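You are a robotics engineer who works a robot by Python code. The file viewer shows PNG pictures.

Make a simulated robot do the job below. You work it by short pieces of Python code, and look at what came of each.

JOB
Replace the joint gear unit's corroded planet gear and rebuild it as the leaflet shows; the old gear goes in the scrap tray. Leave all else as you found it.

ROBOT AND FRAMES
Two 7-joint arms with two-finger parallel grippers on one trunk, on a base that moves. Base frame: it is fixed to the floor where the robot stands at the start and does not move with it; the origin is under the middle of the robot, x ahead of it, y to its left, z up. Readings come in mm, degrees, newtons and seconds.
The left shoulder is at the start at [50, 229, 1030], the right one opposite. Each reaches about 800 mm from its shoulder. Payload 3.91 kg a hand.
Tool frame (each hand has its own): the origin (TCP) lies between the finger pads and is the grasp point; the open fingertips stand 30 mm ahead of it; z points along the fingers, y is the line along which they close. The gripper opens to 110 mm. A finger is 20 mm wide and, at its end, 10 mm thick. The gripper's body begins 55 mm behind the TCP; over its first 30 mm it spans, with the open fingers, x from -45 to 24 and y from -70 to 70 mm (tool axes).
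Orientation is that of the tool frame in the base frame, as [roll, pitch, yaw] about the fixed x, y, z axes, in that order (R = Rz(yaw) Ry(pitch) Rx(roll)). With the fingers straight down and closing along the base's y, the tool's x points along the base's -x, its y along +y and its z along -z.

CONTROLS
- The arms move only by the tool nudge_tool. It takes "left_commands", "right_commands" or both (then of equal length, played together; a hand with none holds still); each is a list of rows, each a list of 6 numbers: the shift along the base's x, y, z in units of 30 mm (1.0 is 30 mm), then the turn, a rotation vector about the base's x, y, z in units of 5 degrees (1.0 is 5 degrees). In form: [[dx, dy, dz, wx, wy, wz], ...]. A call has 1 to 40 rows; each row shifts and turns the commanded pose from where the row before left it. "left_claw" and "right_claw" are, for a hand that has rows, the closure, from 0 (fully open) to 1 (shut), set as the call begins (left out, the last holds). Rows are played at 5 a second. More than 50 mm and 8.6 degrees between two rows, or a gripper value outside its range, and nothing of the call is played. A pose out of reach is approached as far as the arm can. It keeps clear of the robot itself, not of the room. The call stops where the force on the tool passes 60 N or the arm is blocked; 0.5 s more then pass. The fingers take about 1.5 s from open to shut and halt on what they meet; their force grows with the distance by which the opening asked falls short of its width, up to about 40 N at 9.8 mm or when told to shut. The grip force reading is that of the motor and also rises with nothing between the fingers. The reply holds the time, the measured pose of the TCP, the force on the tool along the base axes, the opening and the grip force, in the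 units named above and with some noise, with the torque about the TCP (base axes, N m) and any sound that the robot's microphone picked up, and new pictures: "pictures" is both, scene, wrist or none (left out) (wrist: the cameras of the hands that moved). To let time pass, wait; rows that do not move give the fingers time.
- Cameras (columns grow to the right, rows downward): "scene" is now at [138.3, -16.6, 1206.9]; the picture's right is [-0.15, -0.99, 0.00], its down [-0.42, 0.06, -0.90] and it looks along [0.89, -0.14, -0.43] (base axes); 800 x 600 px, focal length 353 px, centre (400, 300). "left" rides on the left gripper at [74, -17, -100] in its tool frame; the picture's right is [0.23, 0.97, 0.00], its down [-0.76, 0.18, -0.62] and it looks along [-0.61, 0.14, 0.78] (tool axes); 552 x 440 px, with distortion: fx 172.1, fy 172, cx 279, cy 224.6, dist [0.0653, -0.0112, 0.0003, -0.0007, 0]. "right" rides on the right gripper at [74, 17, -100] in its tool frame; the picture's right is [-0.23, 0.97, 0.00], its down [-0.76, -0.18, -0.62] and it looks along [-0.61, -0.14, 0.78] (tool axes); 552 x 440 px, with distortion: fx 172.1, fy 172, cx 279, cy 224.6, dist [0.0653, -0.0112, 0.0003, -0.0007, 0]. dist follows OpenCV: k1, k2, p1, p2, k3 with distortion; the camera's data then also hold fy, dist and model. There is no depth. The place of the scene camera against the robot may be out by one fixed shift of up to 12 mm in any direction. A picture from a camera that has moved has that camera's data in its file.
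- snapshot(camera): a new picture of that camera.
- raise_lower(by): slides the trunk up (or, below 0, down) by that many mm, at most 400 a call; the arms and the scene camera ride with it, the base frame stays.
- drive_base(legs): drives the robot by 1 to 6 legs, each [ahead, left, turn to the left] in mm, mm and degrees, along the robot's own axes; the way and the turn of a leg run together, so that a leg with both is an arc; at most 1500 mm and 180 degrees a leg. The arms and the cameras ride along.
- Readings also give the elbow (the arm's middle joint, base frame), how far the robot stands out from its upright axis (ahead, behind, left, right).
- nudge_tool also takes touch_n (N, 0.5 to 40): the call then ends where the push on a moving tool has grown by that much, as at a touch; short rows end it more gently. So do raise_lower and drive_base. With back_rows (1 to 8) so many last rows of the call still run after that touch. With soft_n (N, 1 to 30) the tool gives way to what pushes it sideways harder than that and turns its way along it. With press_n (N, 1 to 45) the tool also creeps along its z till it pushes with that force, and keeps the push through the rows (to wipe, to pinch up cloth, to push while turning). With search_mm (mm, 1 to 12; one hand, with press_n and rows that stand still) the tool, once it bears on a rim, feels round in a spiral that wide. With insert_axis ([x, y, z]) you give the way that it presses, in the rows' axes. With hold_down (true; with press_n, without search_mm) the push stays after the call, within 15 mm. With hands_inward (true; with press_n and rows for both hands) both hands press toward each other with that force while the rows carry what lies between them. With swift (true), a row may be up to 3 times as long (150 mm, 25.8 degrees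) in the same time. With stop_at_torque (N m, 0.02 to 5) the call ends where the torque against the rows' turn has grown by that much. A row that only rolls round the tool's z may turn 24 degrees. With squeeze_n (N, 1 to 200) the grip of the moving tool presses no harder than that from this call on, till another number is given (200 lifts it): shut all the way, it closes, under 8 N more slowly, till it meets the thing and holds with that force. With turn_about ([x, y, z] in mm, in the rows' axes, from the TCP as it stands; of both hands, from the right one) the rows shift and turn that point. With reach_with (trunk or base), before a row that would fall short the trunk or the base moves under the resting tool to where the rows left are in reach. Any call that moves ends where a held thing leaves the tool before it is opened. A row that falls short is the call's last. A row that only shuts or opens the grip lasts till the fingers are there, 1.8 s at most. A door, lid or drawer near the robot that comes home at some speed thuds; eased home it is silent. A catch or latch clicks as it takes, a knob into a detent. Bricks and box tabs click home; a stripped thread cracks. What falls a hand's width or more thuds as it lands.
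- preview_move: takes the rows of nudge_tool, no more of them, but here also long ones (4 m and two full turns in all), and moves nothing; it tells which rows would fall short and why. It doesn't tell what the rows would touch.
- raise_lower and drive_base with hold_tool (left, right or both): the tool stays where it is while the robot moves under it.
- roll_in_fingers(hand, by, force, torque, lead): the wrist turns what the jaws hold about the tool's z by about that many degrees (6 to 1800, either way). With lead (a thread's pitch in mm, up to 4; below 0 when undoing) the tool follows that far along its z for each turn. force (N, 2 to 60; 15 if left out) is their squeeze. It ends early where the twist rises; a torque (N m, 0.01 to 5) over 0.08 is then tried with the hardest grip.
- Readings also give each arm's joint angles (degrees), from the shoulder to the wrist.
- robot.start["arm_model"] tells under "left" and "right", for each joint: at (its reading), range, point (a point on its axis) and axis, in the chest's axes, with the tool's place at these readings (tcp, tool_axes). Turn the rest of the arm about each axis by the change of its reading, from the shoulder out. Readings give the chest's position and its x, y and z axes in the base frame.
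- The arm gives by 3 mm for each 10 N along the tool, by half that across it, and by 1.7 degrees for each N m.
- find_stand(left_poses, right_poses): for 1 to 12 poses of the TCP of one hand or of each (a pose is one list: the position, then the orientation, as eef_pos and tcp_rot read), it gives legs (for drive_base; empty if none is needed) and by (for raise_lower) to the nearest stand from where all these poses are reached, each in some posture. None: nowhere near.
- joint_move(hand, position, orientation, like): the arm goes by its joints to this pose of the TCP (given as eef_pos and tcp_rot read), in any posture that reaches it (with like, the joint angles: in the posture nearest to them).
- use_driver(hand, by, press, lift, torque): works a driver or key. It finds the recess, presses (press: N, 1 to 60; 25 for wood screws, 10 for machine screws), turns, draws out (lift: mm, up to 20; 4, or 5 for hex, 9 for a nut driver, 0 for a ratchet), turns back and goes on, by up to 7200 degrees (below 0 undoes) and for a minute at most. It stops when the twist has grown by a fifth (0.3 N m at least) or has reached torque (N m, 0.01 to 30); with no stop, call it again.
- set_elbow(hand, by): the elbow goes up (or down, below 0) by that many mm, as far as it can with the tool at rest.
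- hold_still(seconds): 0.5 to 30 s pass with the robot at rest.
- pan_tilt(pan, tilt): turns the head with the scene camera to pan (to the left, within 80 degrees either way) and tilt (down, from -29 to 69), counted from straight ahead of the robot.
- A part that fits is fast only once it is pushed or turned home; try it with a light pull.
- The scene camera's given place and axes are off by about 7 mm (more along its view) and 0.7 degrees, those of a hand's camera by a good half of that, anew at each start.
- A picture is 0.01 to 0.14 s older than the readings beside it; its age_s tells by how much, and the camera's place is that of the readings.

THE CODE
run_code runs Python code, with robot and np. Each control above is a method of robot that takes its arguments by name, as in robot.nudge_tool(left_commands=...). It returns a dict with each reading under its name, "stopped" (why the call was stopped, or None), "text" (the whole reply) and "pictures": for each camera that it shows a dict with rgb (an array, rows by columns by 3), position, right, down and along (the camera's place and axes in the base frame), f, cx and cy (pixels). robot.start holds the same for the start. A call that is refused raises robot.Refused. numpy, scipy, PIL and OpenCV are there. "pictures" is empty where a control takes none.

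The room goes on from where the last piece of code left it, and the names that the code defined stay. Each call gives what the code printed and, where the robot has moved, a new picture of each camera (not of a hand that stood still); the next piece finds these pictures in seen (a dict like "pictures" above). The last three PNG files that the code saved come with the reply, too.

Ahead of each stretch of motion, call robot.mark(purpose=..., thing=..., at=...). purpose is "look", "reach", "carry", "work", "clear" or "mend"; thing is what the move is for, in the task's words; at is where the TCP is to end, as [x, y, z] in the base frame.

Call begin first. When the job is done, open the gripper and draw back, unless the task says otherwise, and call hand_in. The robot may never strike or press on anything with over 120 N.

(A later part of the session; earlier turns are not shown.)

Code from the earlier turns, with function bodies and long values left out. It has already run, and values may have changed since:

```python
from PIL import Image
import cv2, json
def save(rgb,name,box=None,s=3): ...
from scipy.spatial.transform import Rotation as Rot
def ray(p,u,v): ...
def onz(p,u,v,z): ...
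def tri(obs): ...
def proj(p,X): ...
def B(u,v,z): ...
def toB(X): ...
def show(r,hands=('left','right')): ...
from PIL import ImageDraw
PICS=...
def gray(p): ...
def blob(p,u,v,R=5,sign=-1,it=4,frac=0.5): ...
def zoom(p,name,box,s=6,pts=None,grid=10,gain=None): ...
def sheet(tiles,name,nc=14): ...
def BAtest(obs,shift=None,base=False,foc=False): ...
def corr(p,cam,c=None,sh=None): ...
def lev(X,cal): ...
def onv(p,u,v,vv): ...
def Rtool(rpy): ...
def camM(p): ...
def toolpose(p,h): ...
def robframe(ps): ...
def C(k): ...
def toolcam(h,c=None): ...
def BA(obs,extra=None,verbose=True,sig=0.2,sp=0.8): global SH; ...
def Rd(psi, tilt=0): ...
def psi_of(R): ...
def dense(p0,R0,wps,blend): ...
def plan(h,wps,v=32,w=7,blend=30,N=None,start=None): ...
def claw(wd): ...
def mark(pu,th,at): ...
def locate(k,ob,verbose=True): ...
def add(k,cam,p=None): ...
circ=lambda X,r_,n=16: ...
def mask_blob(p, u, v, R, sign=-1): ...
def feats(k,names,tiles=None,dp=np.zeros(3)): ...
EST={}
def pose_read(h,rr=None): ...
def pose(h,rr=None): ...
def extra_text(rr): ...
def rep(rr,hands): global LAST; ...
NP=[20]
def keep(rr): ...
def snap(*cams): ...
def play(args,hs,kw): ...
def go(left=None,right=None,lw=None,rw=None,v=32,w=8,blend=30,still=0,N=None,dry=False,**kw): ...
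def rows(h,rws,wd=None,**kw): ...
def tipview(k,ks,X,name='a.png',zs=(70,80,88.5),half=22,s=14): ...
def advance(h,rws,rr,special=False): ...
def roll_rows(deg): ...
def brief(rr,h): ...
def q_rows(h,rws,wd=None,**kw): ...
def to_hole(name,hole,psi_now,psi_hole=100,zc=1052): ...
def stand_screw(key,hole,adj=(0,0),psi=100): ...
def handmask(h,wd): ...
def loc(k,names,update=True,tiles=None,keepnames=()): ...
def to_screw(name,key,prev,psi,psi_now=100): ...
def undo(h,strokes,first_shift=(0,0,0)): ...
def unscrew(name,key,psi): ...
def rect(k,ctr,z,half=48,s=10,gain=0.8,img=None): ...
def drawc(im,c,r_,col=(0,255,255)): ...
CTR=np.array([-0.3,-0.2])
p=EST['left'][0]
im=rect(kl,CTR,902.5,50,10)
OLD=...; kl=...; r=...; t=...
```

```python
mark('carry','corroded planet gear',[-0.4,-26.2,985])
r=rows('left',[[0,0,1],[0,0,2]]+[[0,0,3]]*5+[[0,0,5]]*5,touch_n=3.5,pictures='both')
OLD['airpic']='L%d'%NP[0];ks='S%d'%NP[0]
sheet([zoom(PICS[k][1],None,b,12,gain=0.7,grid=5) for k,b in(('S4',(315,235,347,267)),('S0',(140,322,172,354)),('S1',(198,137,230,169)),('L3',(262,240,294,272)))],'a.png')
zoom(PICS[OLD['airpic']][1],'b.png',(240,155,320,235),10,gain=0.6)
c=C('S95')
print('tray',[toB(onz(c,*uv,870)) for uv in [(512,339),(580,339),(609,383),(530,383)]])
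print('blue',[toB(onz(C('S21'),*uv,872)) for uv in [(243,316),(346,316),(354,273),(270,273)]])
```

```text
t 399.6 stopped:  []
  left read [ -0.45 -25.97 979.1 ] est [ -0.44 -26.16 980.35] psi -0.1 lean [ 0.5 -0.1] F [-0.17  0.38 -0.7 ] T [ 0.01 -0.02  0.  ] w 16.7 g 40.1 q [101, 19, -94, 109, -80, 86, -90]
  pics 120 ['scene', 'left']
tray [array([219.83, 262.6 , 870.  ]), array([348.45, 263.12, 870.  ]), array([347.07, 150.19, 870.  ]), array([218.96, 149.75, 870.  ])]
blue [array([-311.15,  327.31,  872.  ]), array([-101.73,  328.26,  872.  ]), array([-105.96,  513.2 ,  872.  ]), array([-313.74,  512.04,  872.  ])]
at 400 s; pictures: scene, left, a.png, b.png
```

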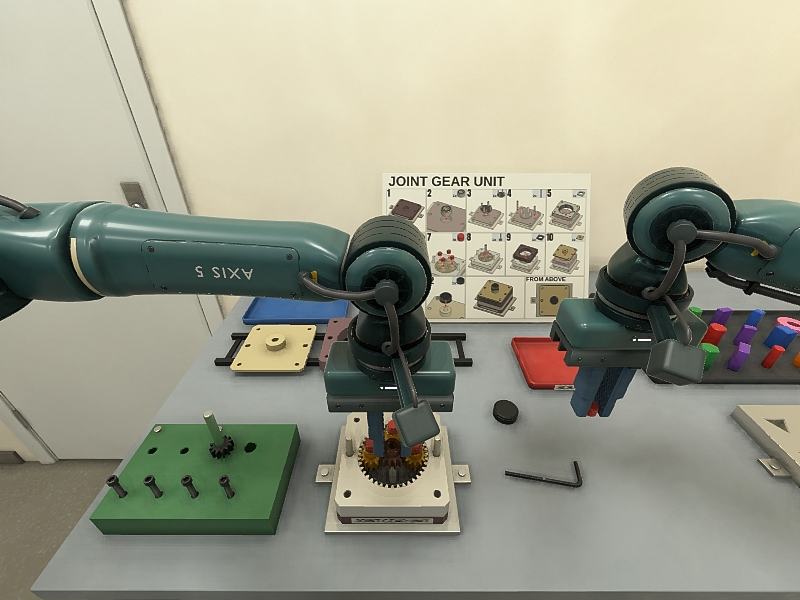

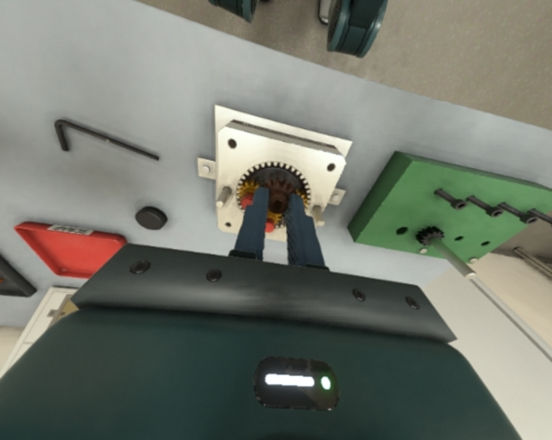

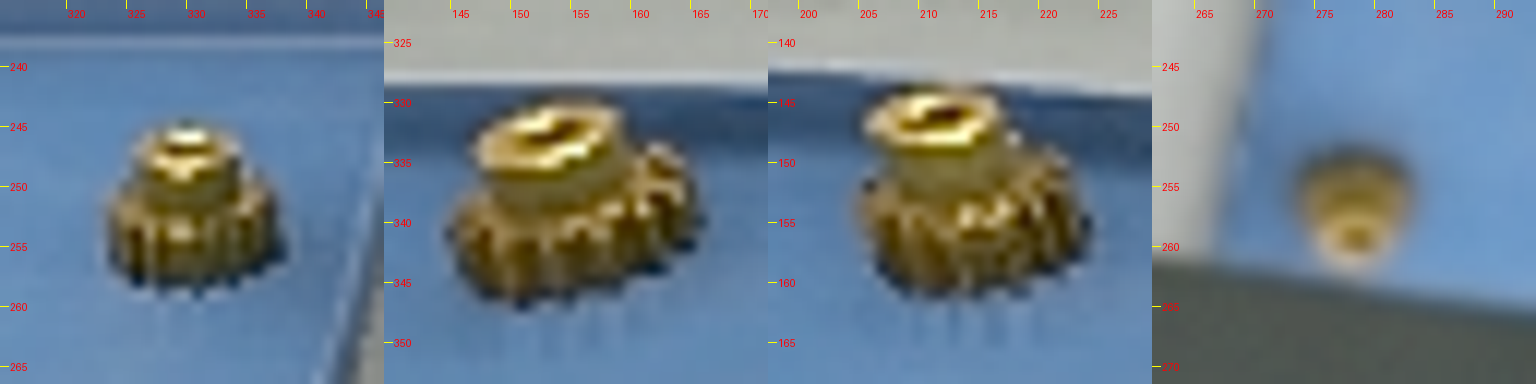

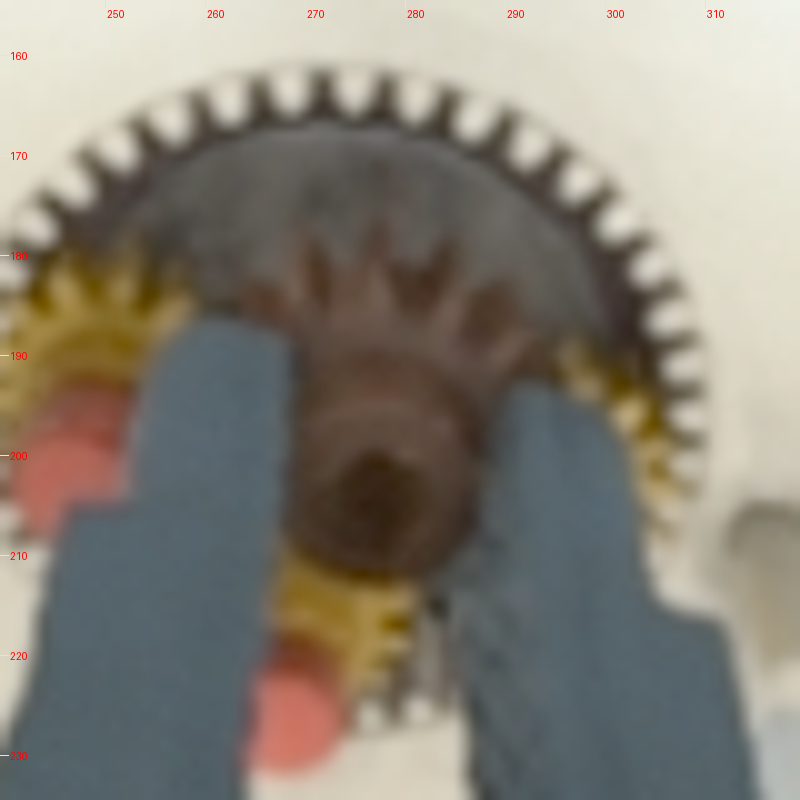

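```python
X,e=tri([(C('S4'),330,247.0),(C('S0'),153.1,332.7),(C('S1'),211.2,146.3),(C('L3'),278.6,259.5)]);NEW=toB(X);print(NEW,e)
def rpy(R): return Rot.from_matrix(R).as_euler('xyz',degrees=True).tolist()
poses=[B(NEW[0],NEW[1],NEW[2]+26).tolist()+rpy(Rd(10)),B(NEW[0],NEW[1],960).tolist()+rpy(Rd(10)),B(280,200,905).tolist()+rpy(Rd(0))]
print(robot.find_stand(left_poses=poses)['text'])
ax=toB(r['chest position'])[:2]
for dth in(-40,-50,-55,-60,-65):
    for fw in(0,30):
        t_=np.radians(dth);Rm=np.array([[np.cos(t_),-np.sin(t_)],[np.sin(t_),np.cos(t_)]])
        sh=ax+[0,fw]+Rm@np.array([-229,50]);print(dth,fw,sh,np.linalg.norm(NEW[:2]-sh).round(),np.linalg.norm([280,200]-sh).round())
```

```text
[-138.22  421.31  882.31] [0.2, 0.3, 0.7, 0.8]
legs: [[75.0, 75.0, 0.0], [0.0, 0.0, -90.0]]
by: 0.0
-40 0 [-134.43 -208.62] 630.0 582.0
-40 30 [-134.43 -178.62] 600.0 561.0
-50 0 [-100.04 -186.56] 609.0 542.0
-50 30 [-100.04 -156.56] 579.0 521.0
-55 0 [ -81.54 -177.86] 602.0 523.0
-55 30 [ -81.54 -147.86] 572.0 502.0
-60 0 [ -62.34 -170.8 ] 597.0 505.0
-60 30 [ -62.34 -140.8 ] 567.0 483.0
-65 0 [ -42.61 -165.45] 594.0 487.0
-65 30 [ -42.61 -135.45] 565.0 465.0
at 400 s; pictures: scene
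```

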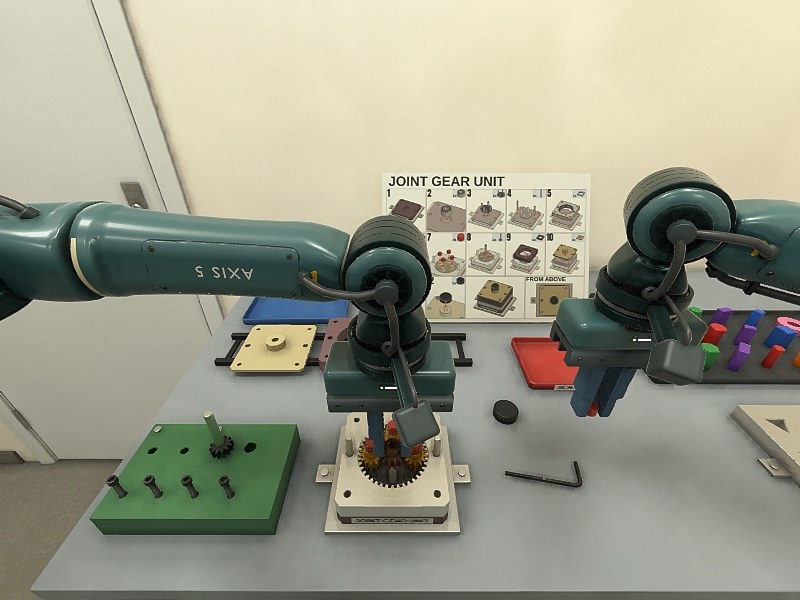

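```python
def leg(dx,dy,deg):
    th=np.radians(deg);Vm=np.array([[np.sin(th),-(1-np.cos(th))],[1-np.cos(th),np.sin(th)]])/th
    xi=np.linalg.solve(Vm,[dx,dy]);return [float(xi[0]),float(xi[1]),float(deg)]
HOME=(np.array(r['chest position']),r['robot x, y, heading'])
mark('carry','corroded planet gear',[275,200,907])
r=go(left=[([-0.4,-26,1003],None),([45,135,1003],Rd(0))],v=28,blend=15)
r=robot.drive_base(legs=[leg(30,0,-50)],hold_tool='left')
for h in('left','right'): EST[h]=list(pose_read(h,r))
rep(r,['left','right']);keep(r);print(toB(r['chest position']),r['robot x, y, heading'],r['stands out'],toB(r['left_elbow']))
go(left=[([275,200,985],None),([275,200,915],Rd(0))],dry=True)
```

```text
t 401.9 stopped:  []
  left read [  44.88  133.81 1002.9 ] est [  44.98  134.82 1002.98] psi -0.0 lean [-0.1  0.2] F [-0.15  0.28 -1.  ] T [-0.01 -0.02  0.02] w 16.7 g 40.4 q [99, 1, -94, 60, -80, 91, -121]
t 409.5 stopped:  []
  left read [  40.24  134.84 1001.7 ] est [  40.24  134.84 1001.7 ] psi 0.8 lean [-0.   0.1] F [ 0.39  0.07 -0.7 ] T [ 0.   -0.01  0.  ] w 16.7 g 40.2 q [107, 83, -96, 122, -83, 98, -90]
  right read [ 443.45 -265.58 1010.3 ] est [ 443.45 -265.58 1010.3 ] psi -49.5 lean [0.01 0.14] F [ 0.25 -0.87 -0.2 ] T [-0.02  0.02 -0.02] w 13.8 g 39.9 q [94, 53, -82, 117, -82, 99, -116]
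  pics 122 ['scene']
[   8.47 -363.86 1132.5 ] [741.6, -464.5, 30.4] [442.0, 295.0, 597.0, 526.0] [-255.37  111.1  1144.9 ]
12 rows every row is in reach
at 410 s; pictures: scene, right, left
```

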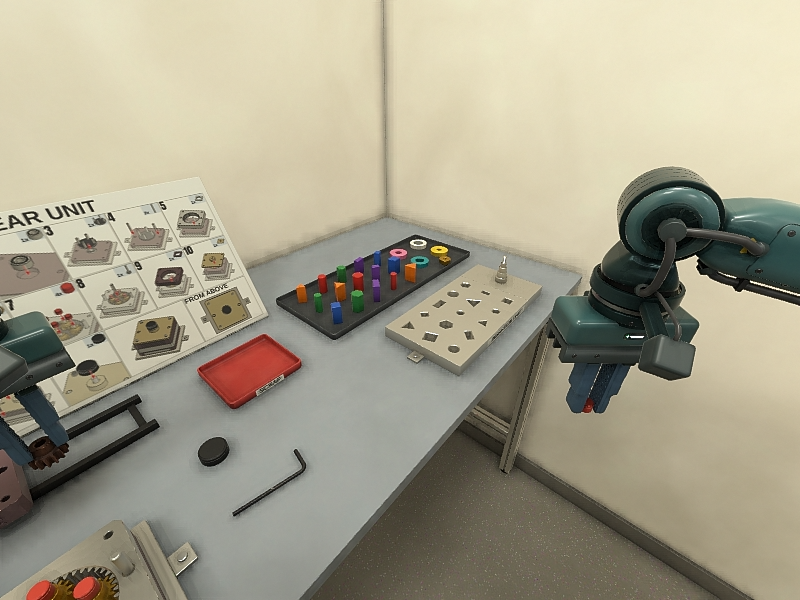

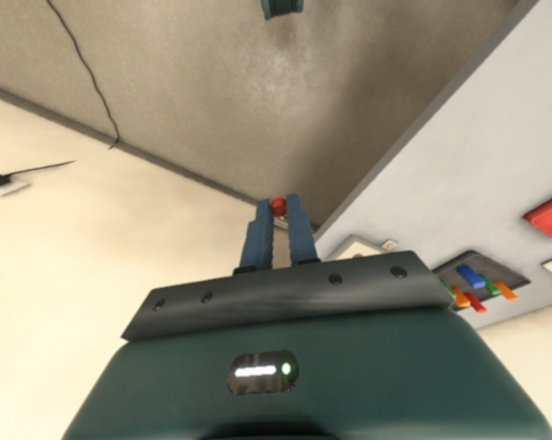

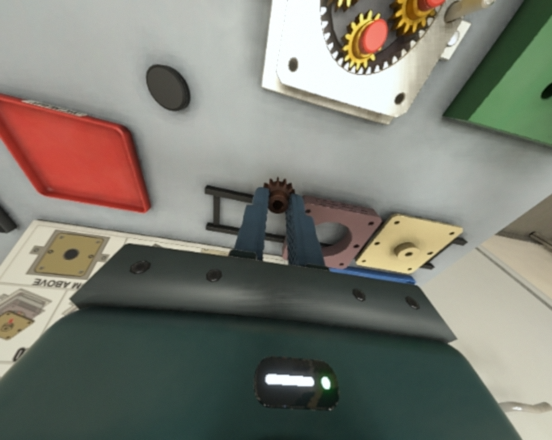

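```python
OLD['airpic2']='L_old';add('L_old','left')
mark('carry','corroded planet gear',[277,202,907])
r=go(left=[([277,202,985],None),([277,202,916],Rd(0))],v=30,blend=45,pictures='both')
r=rows('left',[[0,0,-1.5]]*10,touch_n=2.5,pictures='both')
go(left=[([277,202,990],None),([-125,235,990],Rd(5)),([NEW[0],NEW[1],975],Rd(5)),([NEW[0],NEW[1],932],Rd(5))],dry=True)
```

```text
t 412.5 stopped:  []
  left read [276.71 202.68 914.5 ] est [276.96 202.1  915.78] psi 0.3 lean [0.1 0.4] F [-0.1  -0.02 -0.4 ] T [ 0.03 -0.   -0.02] w 16.7 g 40.0 q [92, 38, -98, 71, -86, 84, -97]
  pics 123 ['scene', 'left']
t 414.6 stopped: stopped in row 8 (left hand): the force on the tool changed by as much as was asked; the commanded pose now li []
  left read [276.4  201.52 908.2 ] est [276.96 202.1  908.2 ] psi 0.3 lean [0.1 0.4] F [-0.44  0.23  0.4 ] T [ 0.01 -0.02  0.03] w 16.7 g 39.4 q [91, 38, -99, 70, -87, 83, -97]
  pics 124 ['scene', 'left']
24 rows every row is in reach
at 415 s; pictures: scene, left
```

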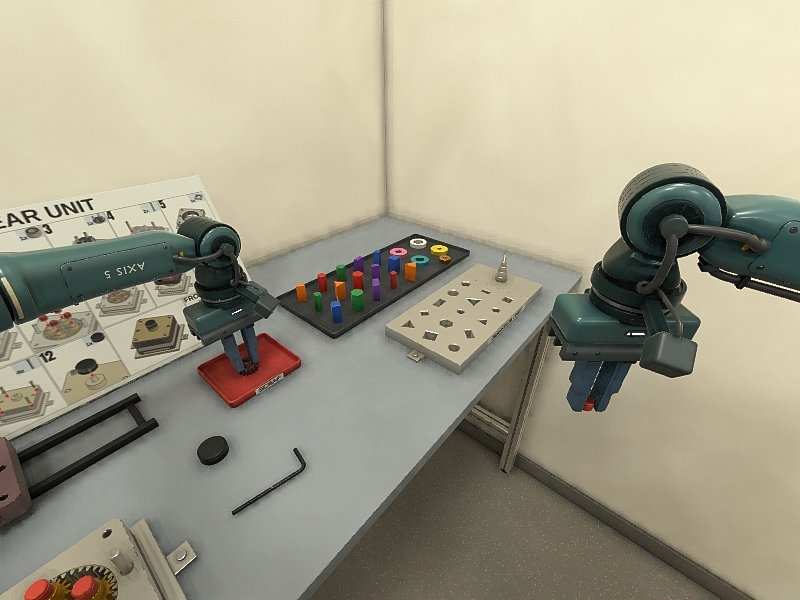

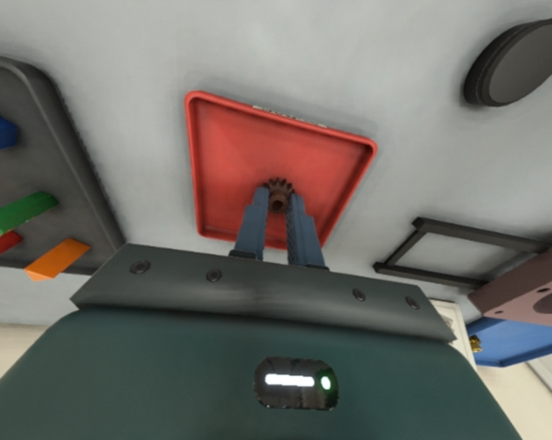

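```python
mark('clear','corroded planet gear',[277,202,960])
r=rows('left',[[0,0,0]],wd=30)
mark('reach','new planet gear',[NEW[0],NEW[1],908])
r=go(left=[([277,202,985],None),([-125,235,990],Rd(3)),([NEW[0],NEW[1],975],Rd(3)),([NEW[0],NEW[1],932],Rd(3))],v=34,blend=45,still=2,pictures='both')
kl='L%d'%NP[0];t,Rt=toolpose(PICS[kl][1],'left');print(toB(t),psi_of(Rt))
im=rect(kl,NEW[:2],NEW[2]-8.8,25,18,gain=0.7);drawc(im,NEW[:2],16);im.save('a.png')
zoom(PICS[kl][1],'b.png',(245,160,315,230),12,gain=0.7,pts=proj(C(kl),circ(B(*NEW),9)))
```

```text
t 415.1 stopped:  []
  left read [276.61 201.45 908.2 ] est [276.96 202.1  908.2 ] psi 0.4 lean [-0.4  0.1] Fm [-0.02  0.22  0.18] T [-0.   -0.03 -0.01] w 30.0 g 0.0 q [91, 37, -98, 70, -86, 83, -98]
t 420.0 stopped:  []
  left read [-138.47  422.53  931.2 ] est [-138.25  421.49  931.88] psi 2.6 lean [ 0.01 -0.2 ] Fm [-0.28 -0.05 -0.19] T [0. 0. 0.] w 30.0 g 0.1 q [93, 75, -98, 44, -86, 88, -159]
  pics 126 ['scene', 'left']
[-138.8   422.49  931.26] 2.6687143411420493
at 420 s; pictures: scene, left, a.png, b.png
```

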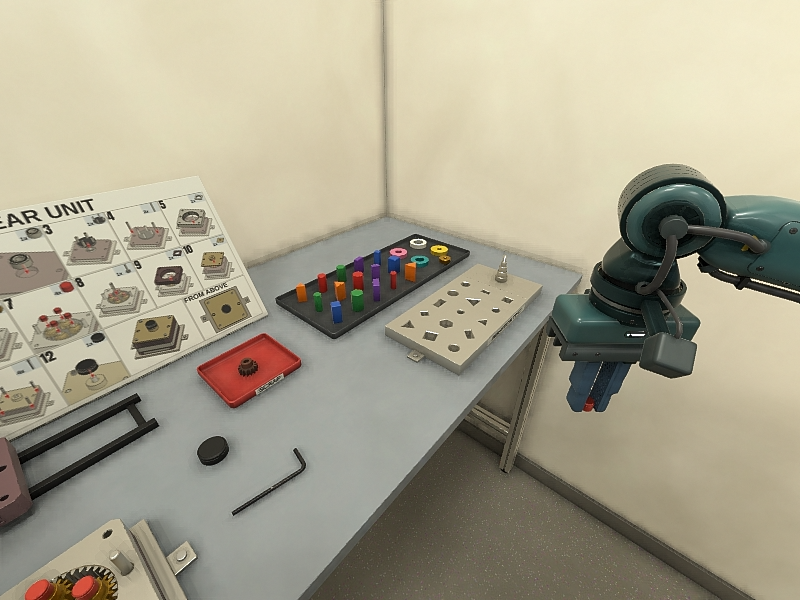

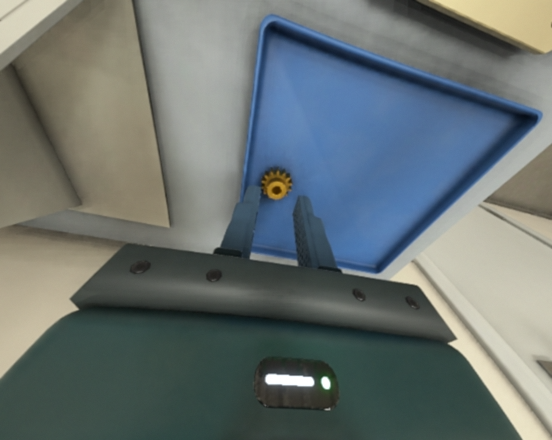

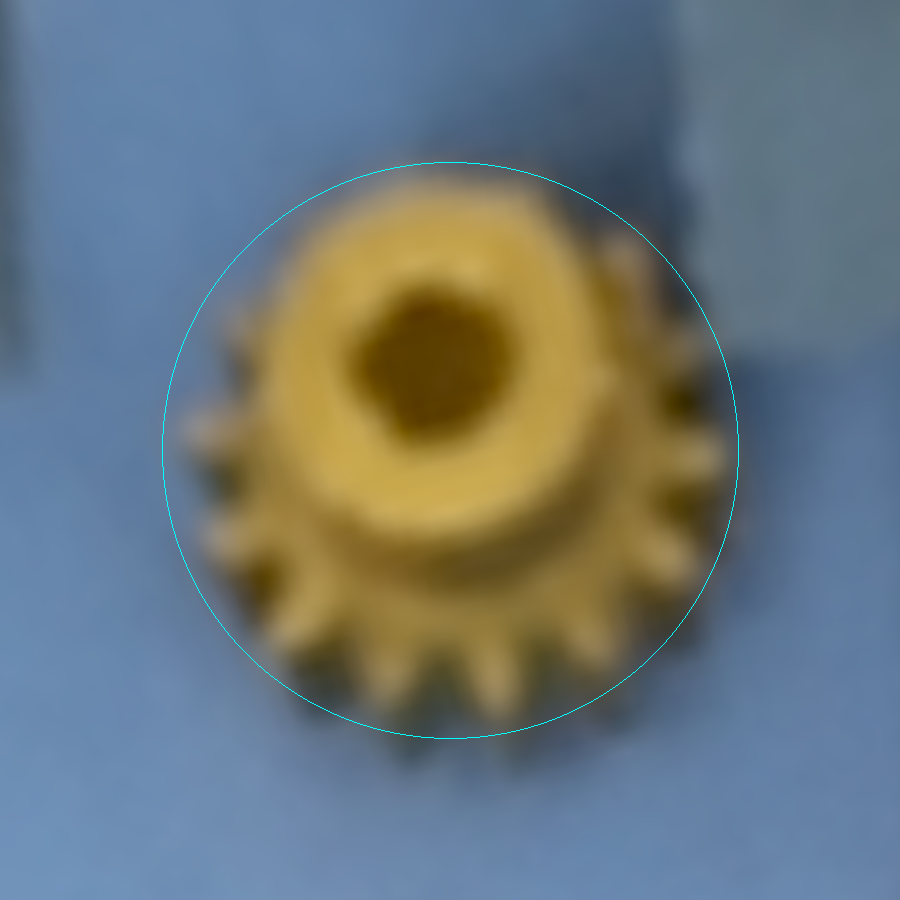

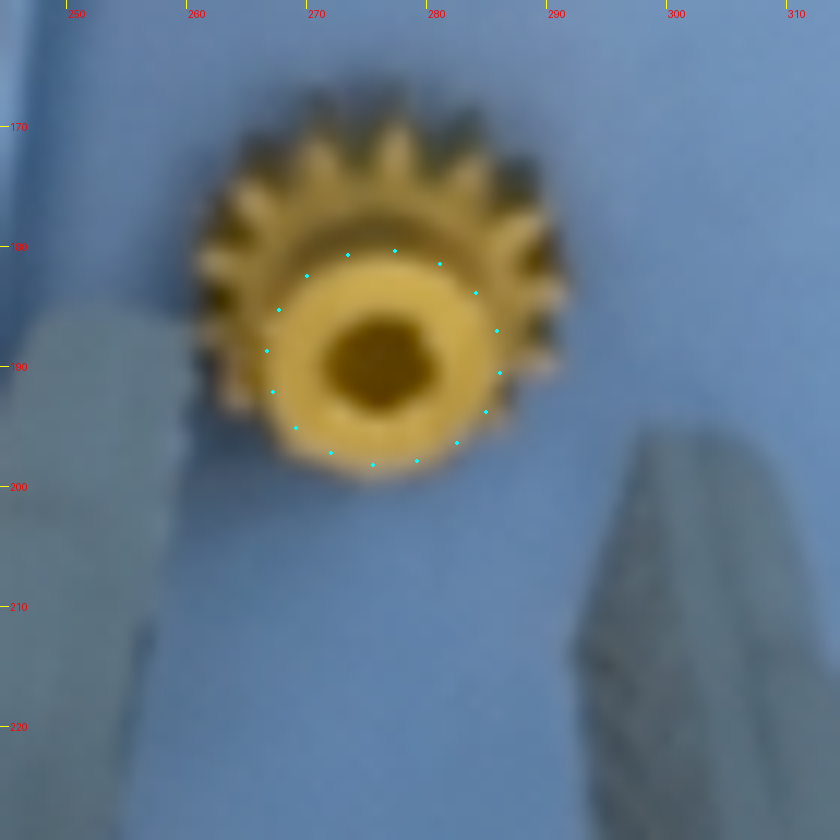

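```python
r=rows('left',[[0.35,-0.35,-3],[0.35,-0.35,-5],[0,0,-5],[0,0,-4],[0,0,-3],[0,0,-2.3]],wd=26,touch_n=3,pictures='wrist')
kl='L%d'%NP[0];ct=toolcam('left')
def axpts(h,zs): return proj(toolcam(h),[[0,0,z] for z in zs])
sheet([zoom(PICS[k][1],None,(255,175,300,220),15,gain=0.6,grid=5,pts=axpts('left',[26.5,35])) for k in(kl,'L_old')],'a.png')
print(toB(toolpose(PICS[kl][1],'left')[0]))
```

```text
t 421.6 stopped:  []
  left read [-138.25  421.25  907.8 ] est [-137.55  420.79  909.58] psi 2.6 lean [-0.09 -0.2 ] F [ 0.03 -0.2  -0.2 ] T [-0.03 -0.01  0.01] w 26.1 g 0.1 q [90, 75, -98, 44, -84, 84, -159]
  pics 127 ['left']
[-136.26  421.98  906.98]
at 422 s; pictures: scene, left, a.png
```

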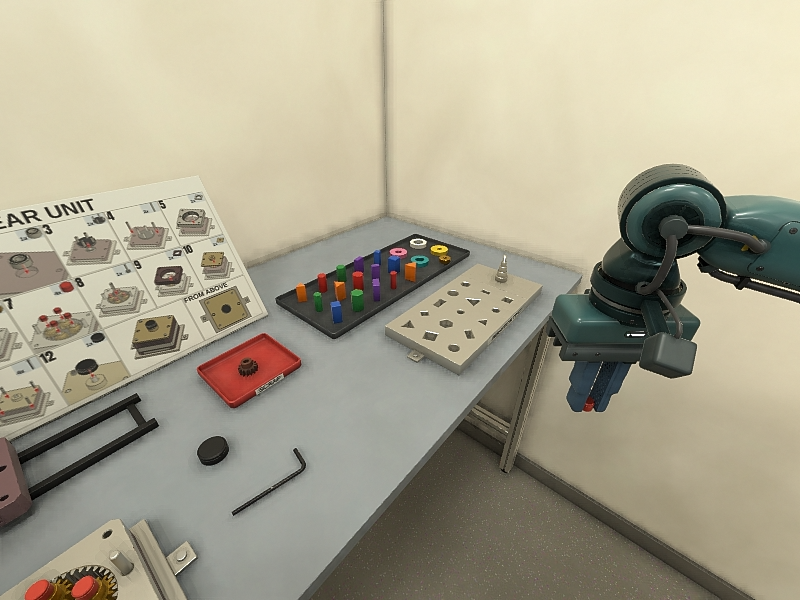

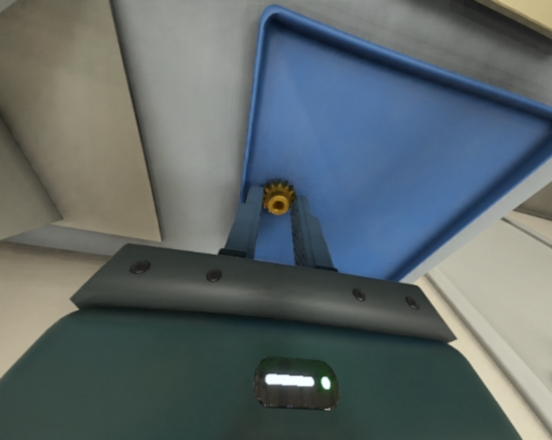

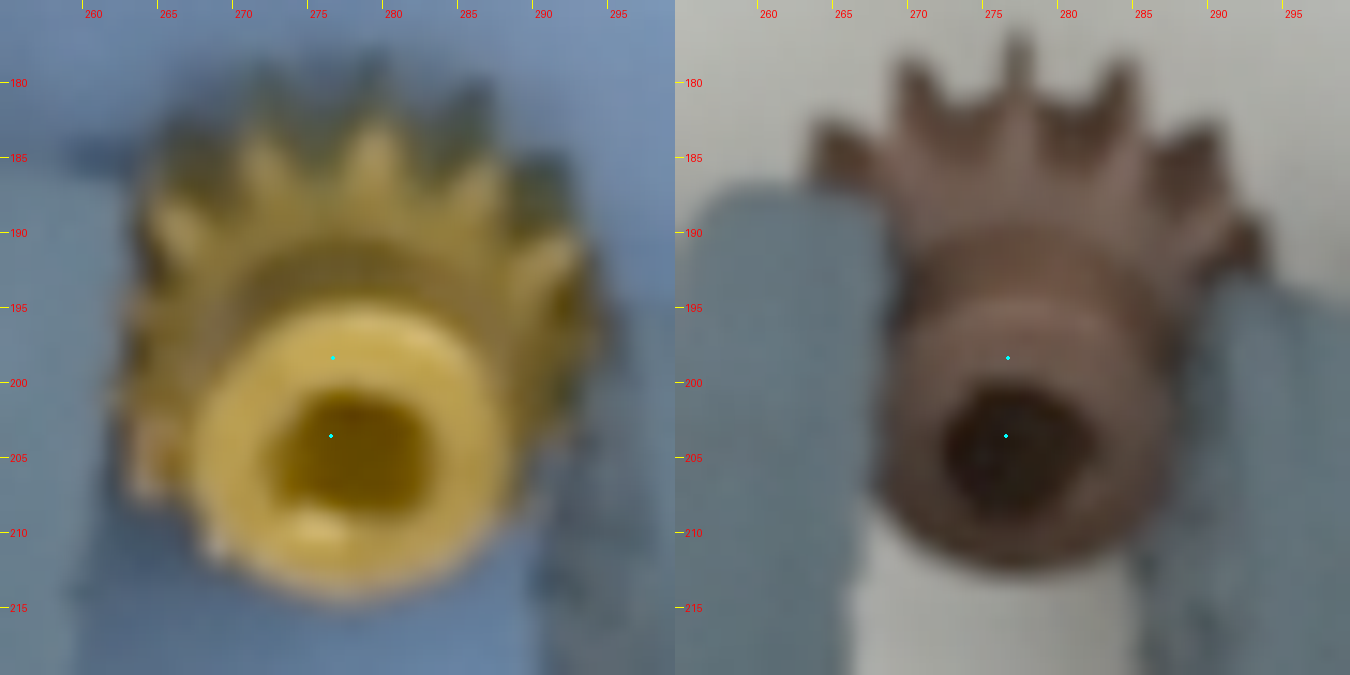

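```python
r=rows('left',[[-0.6,0,0],[0,0,0],[0,0,0]],wd=0,pictures='wrist')
print(r['left_width'])
if 15<r['left_width']<18.5:
    mark('carry','new planet gear',[-0.3,-26.2,937.5])
    p=EST['left'][0]
    r=go(left=[([p[0],p[1],985],Rd(4)),([-120,240,1000],Rd(5)),([-30,130,1003],Rd(5))],v=30,blend=40,pictures='wrist')
    add('L_new','left',r['pictures']['left'])
    sheet([zoom(PICS[k][1],None,(255,172,300,217),15,gain=0.6,grid=5,pts=axpts('left',[26.5,35])) for k in('L_new','L_old')],'a.png')
    print(r['robot x, y, heading'],HOME,r['chest position'])
```

```text
t 422.8 stopped:  []
  left read [-138.45  421.22  908.  ] est [-138.15  420.79  909.58] psi 2.6 lean [-0.09 -0.2 ] Fm [-0.27 -0.32 -0.04] T [0.01 0.01 0.02] w 16.4 g 39.8 q [90, 75, -98, 44, -84, 84, -159]
  pics 128 ['left']
16.4
t 426.2 stopped:  []
  left read [ -29.12  130.54 1002.6 ] est [ -29.87  130.08 1002.94] psi 5.2 lean [-0.06 -0.41] F [ 0.66 -0.29 -0.8 ] T [ 0.   -0.01  0.01] w 16.4 g 39.6 q [102, 98, -88, 128, -82, 103, -94]
  pics 129 ['left']
[741.6, -464.5, 30.4] (array([ 739.7, -493.2, 1130.8]), [740.0, -495.9, 80.2]) [743.9, -463.5, 1127.7]
at 426 s; pictures: scene, left, a.png
```

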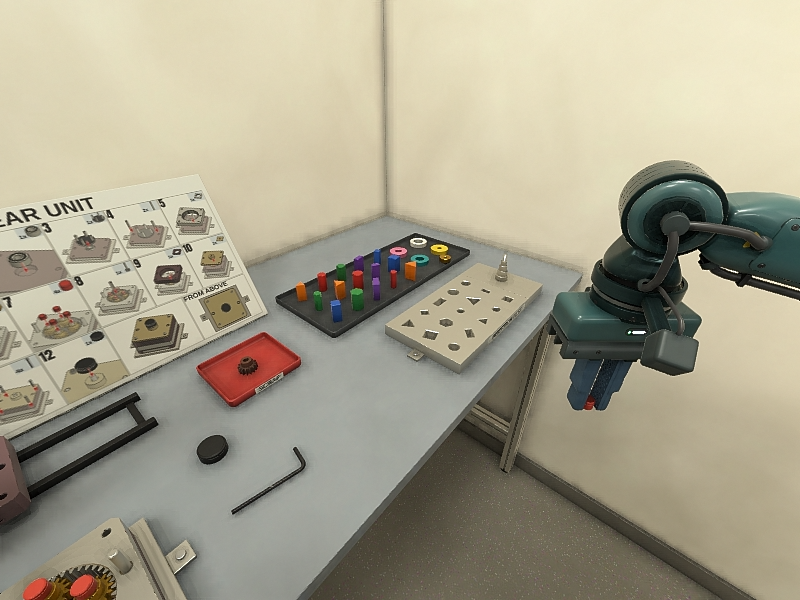

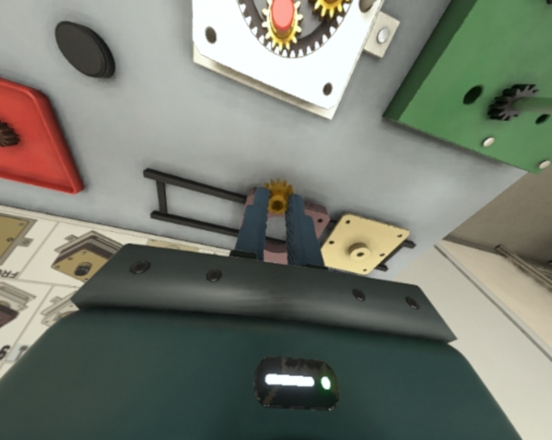

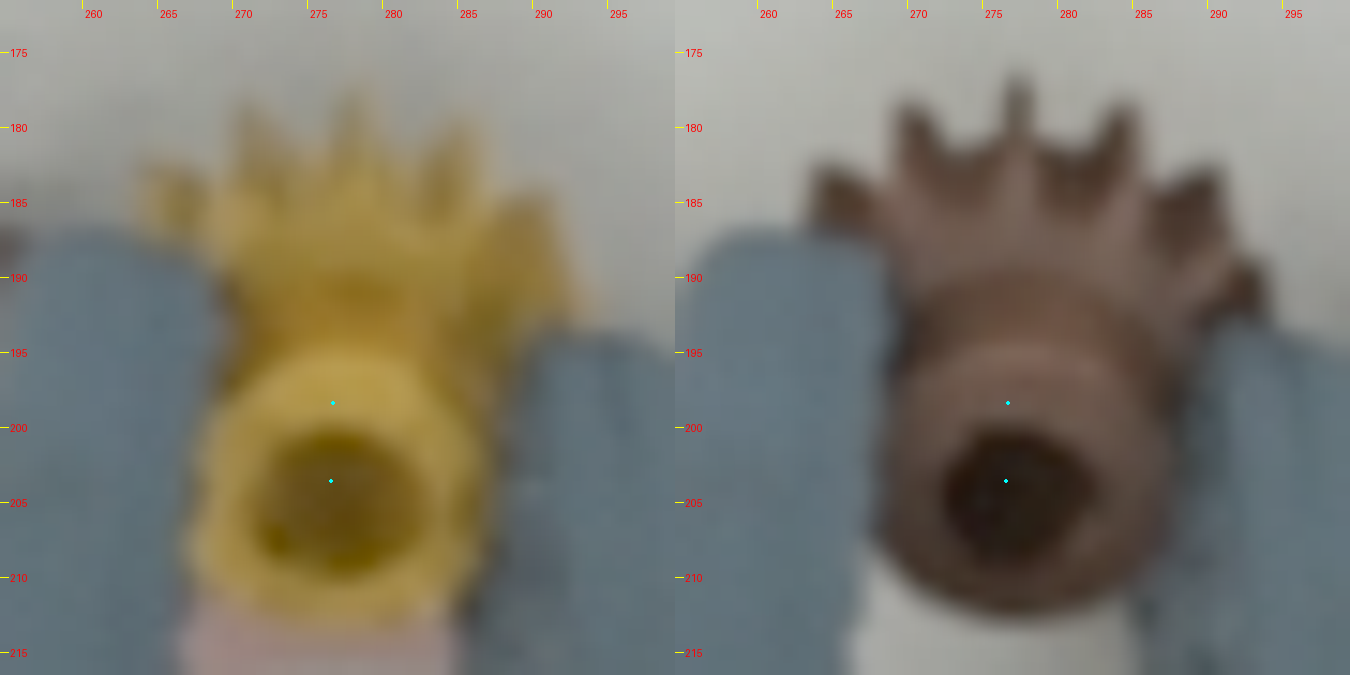

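```python
lg=leg(30,0,-50)
r=robot.drive_base(legs=[[-lg[0],-lg[1],50.0]],hold_tool='left')
for h in('left','right'): EST[h]=list(pose_read(h,r))
rep(r,['left','right']);keep(r);print(toB(r['chest position']),r['robot x, y, heading'])
r=go(left=[([-0.3,-26.4,1000],Rd(4.5)),([-0.3,-26.4,975],Rd(4.5))],v=24,blend=15,still=2,pictures='both')
kl='L%d'%NP[0];ks='S%d'%NP[0];t,Rt=loc(kl,['rFL','rFR','rBL','rBR','big','m1','m2'],update=False)
loc(ks,['rFL','rFR','m1','m2','big'])
zoom(PICS[kl][1],'a.png',(240,155,320,235),10,gain=0.6)
zoom(PICS['S%d'%(NP[0]-1)][1],'b.png',(345,410,445,500),10,gain=0.7)
```

```text
t 433.8 stopped:  []
  left read [ -31.65  130.52 1001.6 ] est [ -31.65  130.52 1001.6 ] psi 5.6 lean [ 0.21 -0.08] F [-0.2  -0.03 -0.4 ] T [ 0.06  0.02 -0.02] w 16.3 g 39.8 q [99, 14, -93, 72, -81, 92, -116]
  right read [ 209.94    3.76 1010.4 ] est [ 209.94    3.76 1010.4 ] psi 0.8 lean [-0. -0.] F [-0.57 -0.2  -1.  ] T [-0.01  0.03  0.02] w 13.8 g 40.1 q [95, 53, -82, 116, -82, 99, -116]
  pics 130 ['scene']
[   7.66 -395.44 1129.6 ] [734.5, -495.1, 80.8]
t 436.2 stopped:  []
  left read [  0.11 -26.28 975.1 ] est [ -0.24 -26.38 975.02] psi 4.7 lean [ 0.22 -0.28] Fm [ 0.22  0.21 -0.9 ] T [-0.    0.01  0.  ] w 16.3 g 40.1 q [99, 18, -93, 108, -82, 87, -86]
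  pics 131 ['scene', 'left']
L131 used 6/6 res rFL:0.4 rFR:0.3 rBR:0.3 big:0.4 m1:0.4 m2:0.3 TCP map [  0.63 -26.   975.27] est was [ -0.24 -26.38 975.02] lean [ 0.2  -0.38]
S131 used 5/5 res rFL:0.1 rFR:0.1 m1:0.2 m2:0.1 big:0.2 [-0.1  -0.06 -0.22]
at 436 s; pictures: scene, right, left, a.png, b.png
```

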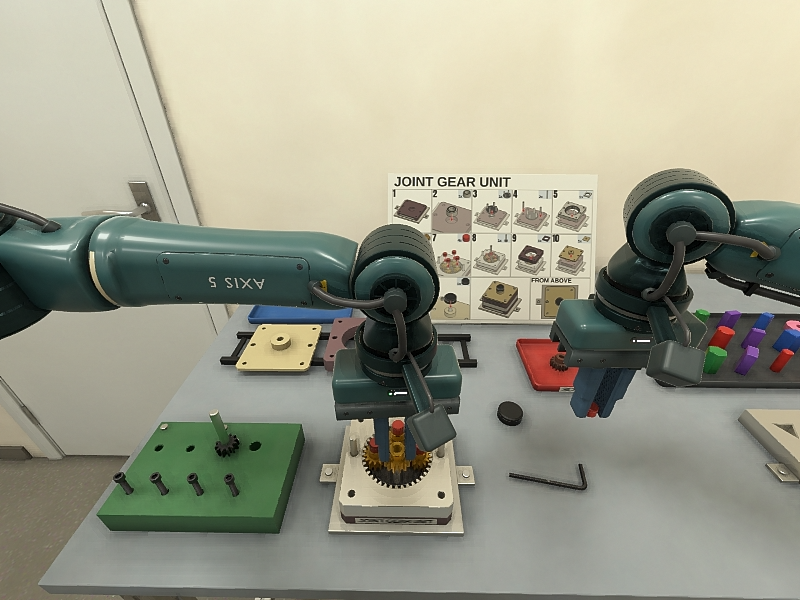

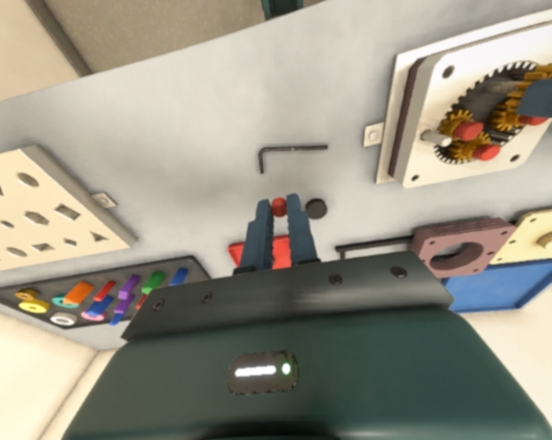

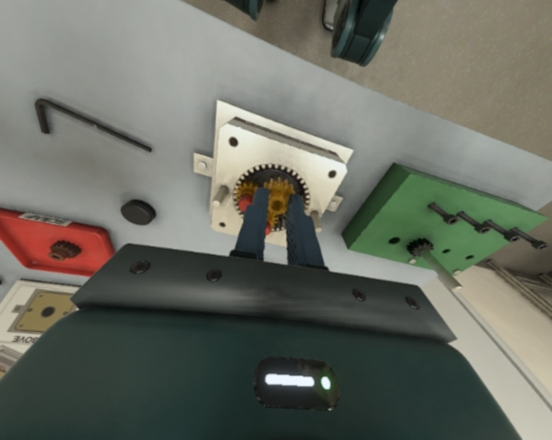

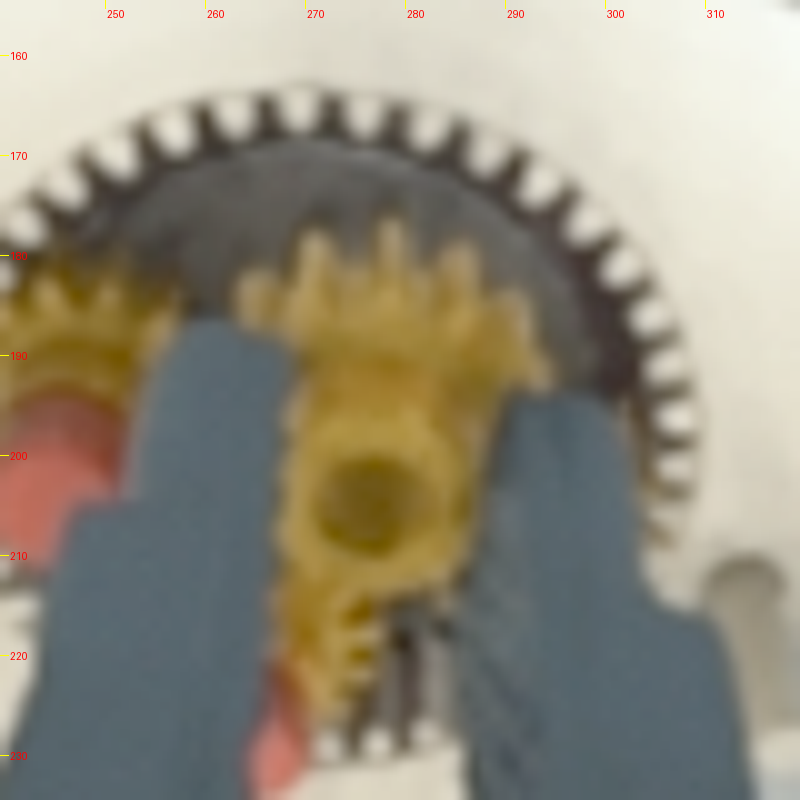

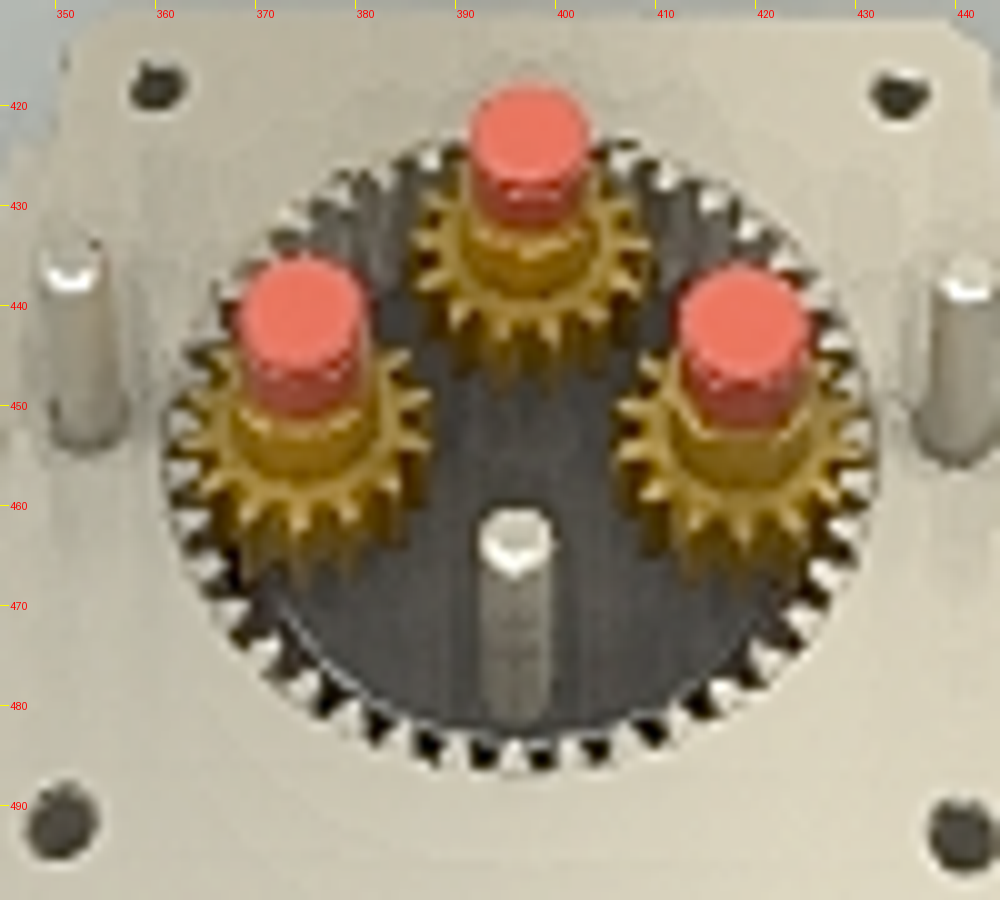

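```python
loc('S130',['rFL','rFR','rBL','rBR','m1','m2','big']);print('pin',toB(onz(C('S130'),396.1,463.4,920.6)))
mark('carry','new planet gear',[-0.3,-26.2,937.5])
r=rows('left',[[-0.9,-0.45,-1.5,0.25,0.1,0],[0,0,-2]]+[[0,0,-1.5]]*6+[[0,0,-2.5]]*4+[[0,0,-1.5]]*12,touch_n=3,pictures='both')
kl='L%d'%NP[0];t,Rt=loc(kl,['rFL','rFR','rBL','rBR','big','m1','m2'],update=False)
sheet([zoom(PICS[k][1],None,(245,170,310,230),11,gain=0.6,grid=5) for k in(kl,OLD['pic'])],'a.png')
```

```text
S130 used 7/7 res rFL:0.1 rFR:0.1 rBL:0.1 rBR:0.1 m1:0.2 m2:0.0 big:0.2 [-0.06 -0.06 -0.2 ]
pin [ -0.12 -26.46 920.6 ]
t 438.1 stopped: stopped in row 7 (left hand): the force on the tool changed by as much as was asked; the commanded pose now li []
  left read [ -3.06 -27.93 969.9 ] est [ -1.14 -26.83 969.9 ] psi 4.8 lean [-0.42  0.27] F [-0.17  0.38  0.3 ] T [0.03 0.01 0.04] w 15.8 g 39.9 q [98, 18, -94, 109, -83, 87, -86]
  pics 132 ['scene', 'left']
L132 used 6/6 res rFL:0.6 rFR:0.3 rBR:0.2 big:0.1 m1:0.4 m2:0.1 TCP map [ -1.03 -27.3  968.64] est was [ -1.14 -26.83 969.9 ] lean [-0.36  0.23]
at 438 s; pictures: scene, left, a.png
```

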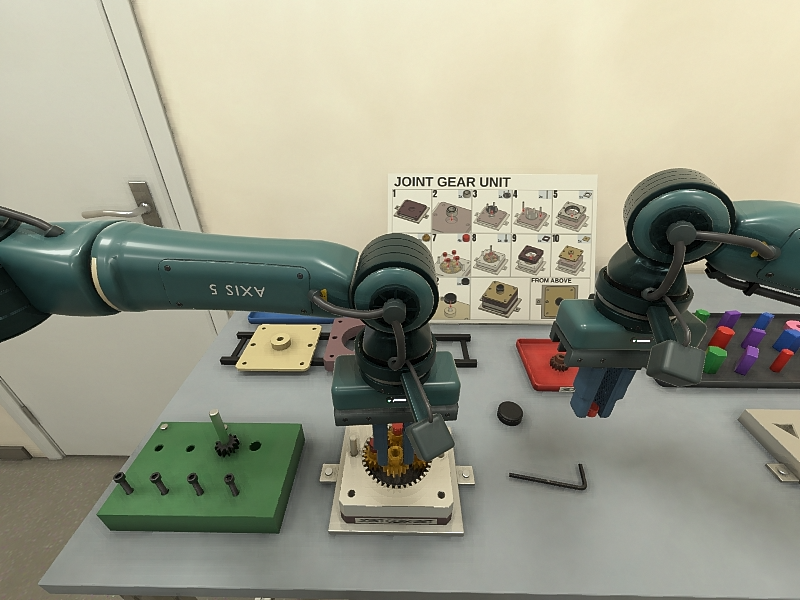

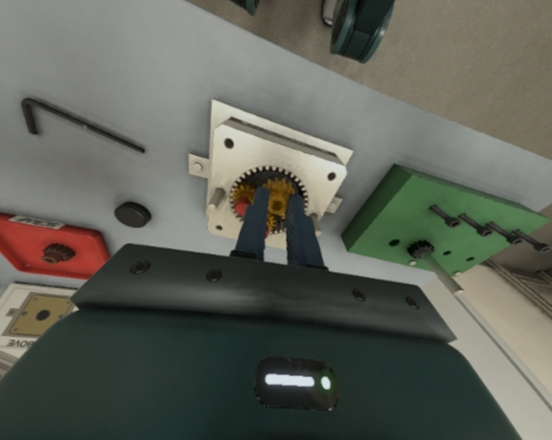

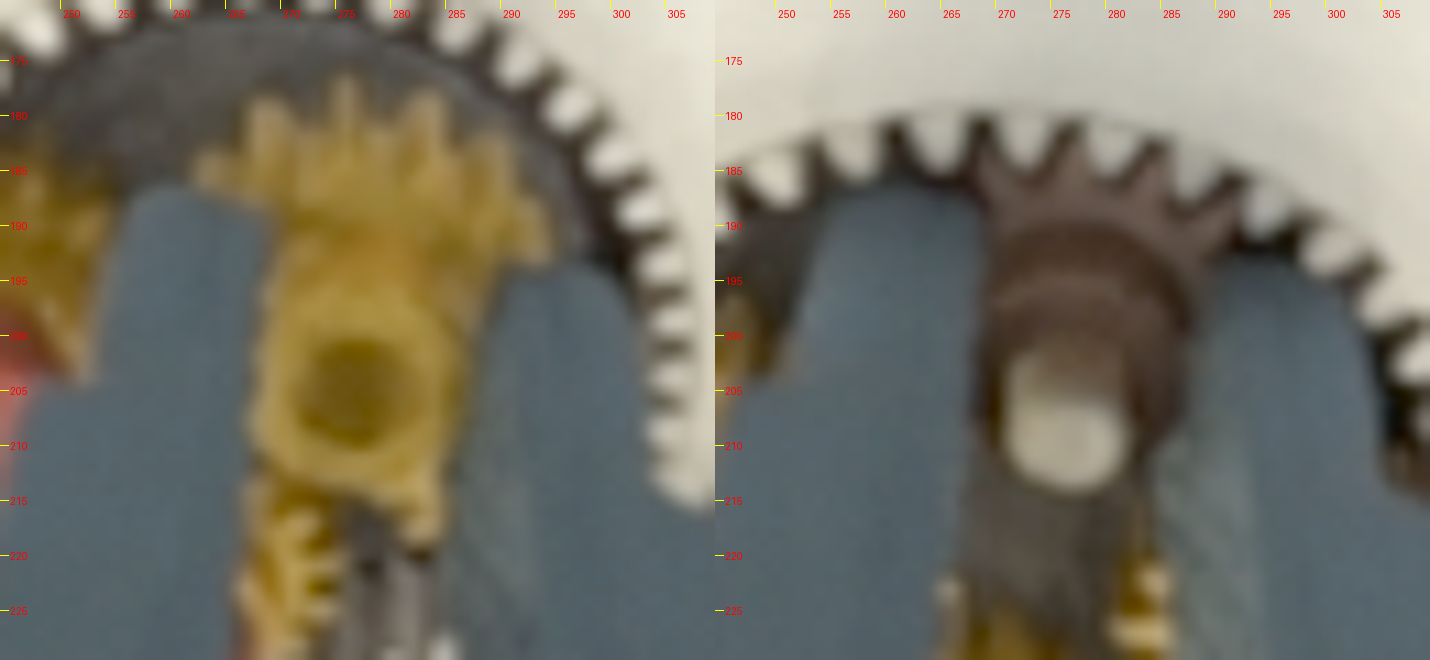

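```python
ka,kb,kc=snap('left','scene','right')
def trect(k,z,half=22,s=14,gain=0.6,h='left'):
    n=int(2*half*s);g=(np.arange(n)+.5)/s-half
    a_,b_=np.meshgrid(g,g)   # picture right = tool -y (bench +u at psi 0), picture down = tool +x
    X=np.stack([b_.ravel(),-a_.ravel(),np.full(n*n,z)],1)
    m=proj(toolcam(h),X).astype(np.float32).reshape(n,n,2)
    out=cv2.remap(np.asarray(PICS[k][1]['rgb']).astype(np.float32),m[...,0],m[...,1],cv2.INTER_CUBIC).clip(0,255)
    im=Image.fromarray((255*(out/255)**gain).astype(np.uint8));im.info['f']=lambda u,v:((u+half)*s,(half-v)*s)
    d=ImageDraw.Draw(im);d.text((2,2),k,fill=(255,0,0));return im
def teeth(im,N,r0,r1,ph=0,c=(0,0),col=(0,255,255)):
    d=ImageDraw.Draw(im)
    for i in range(N):
        a_=np.radians(ph+i*360/N);e=np.array([np.cos(a_),np.sin(a_)])
        d.line([*im.info['f'](*(c+r0*e)),*im.info['f'](*(c+r1*e))],fill=col)
tl=[]
for k in('L_old','L131',ka):
    im=trect(k,35,22,12);teeth(im,14,12,18);tl.append(im)
for k in('L_old','L131',ka):
    im=trect(k,26,22,12);drawc(im,(0,0),9);drawc(im,(0,0),4.3);tl.append(im)
sheet(tl,'a.png',3)
sheet([zoom(PICS[k][1],None,(372,425,422,490),14,gain=0.6,grid=5) for k in('S131',kb)],'b.png')
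```

```text
at 438 s; pictures: a.png, b.png
```

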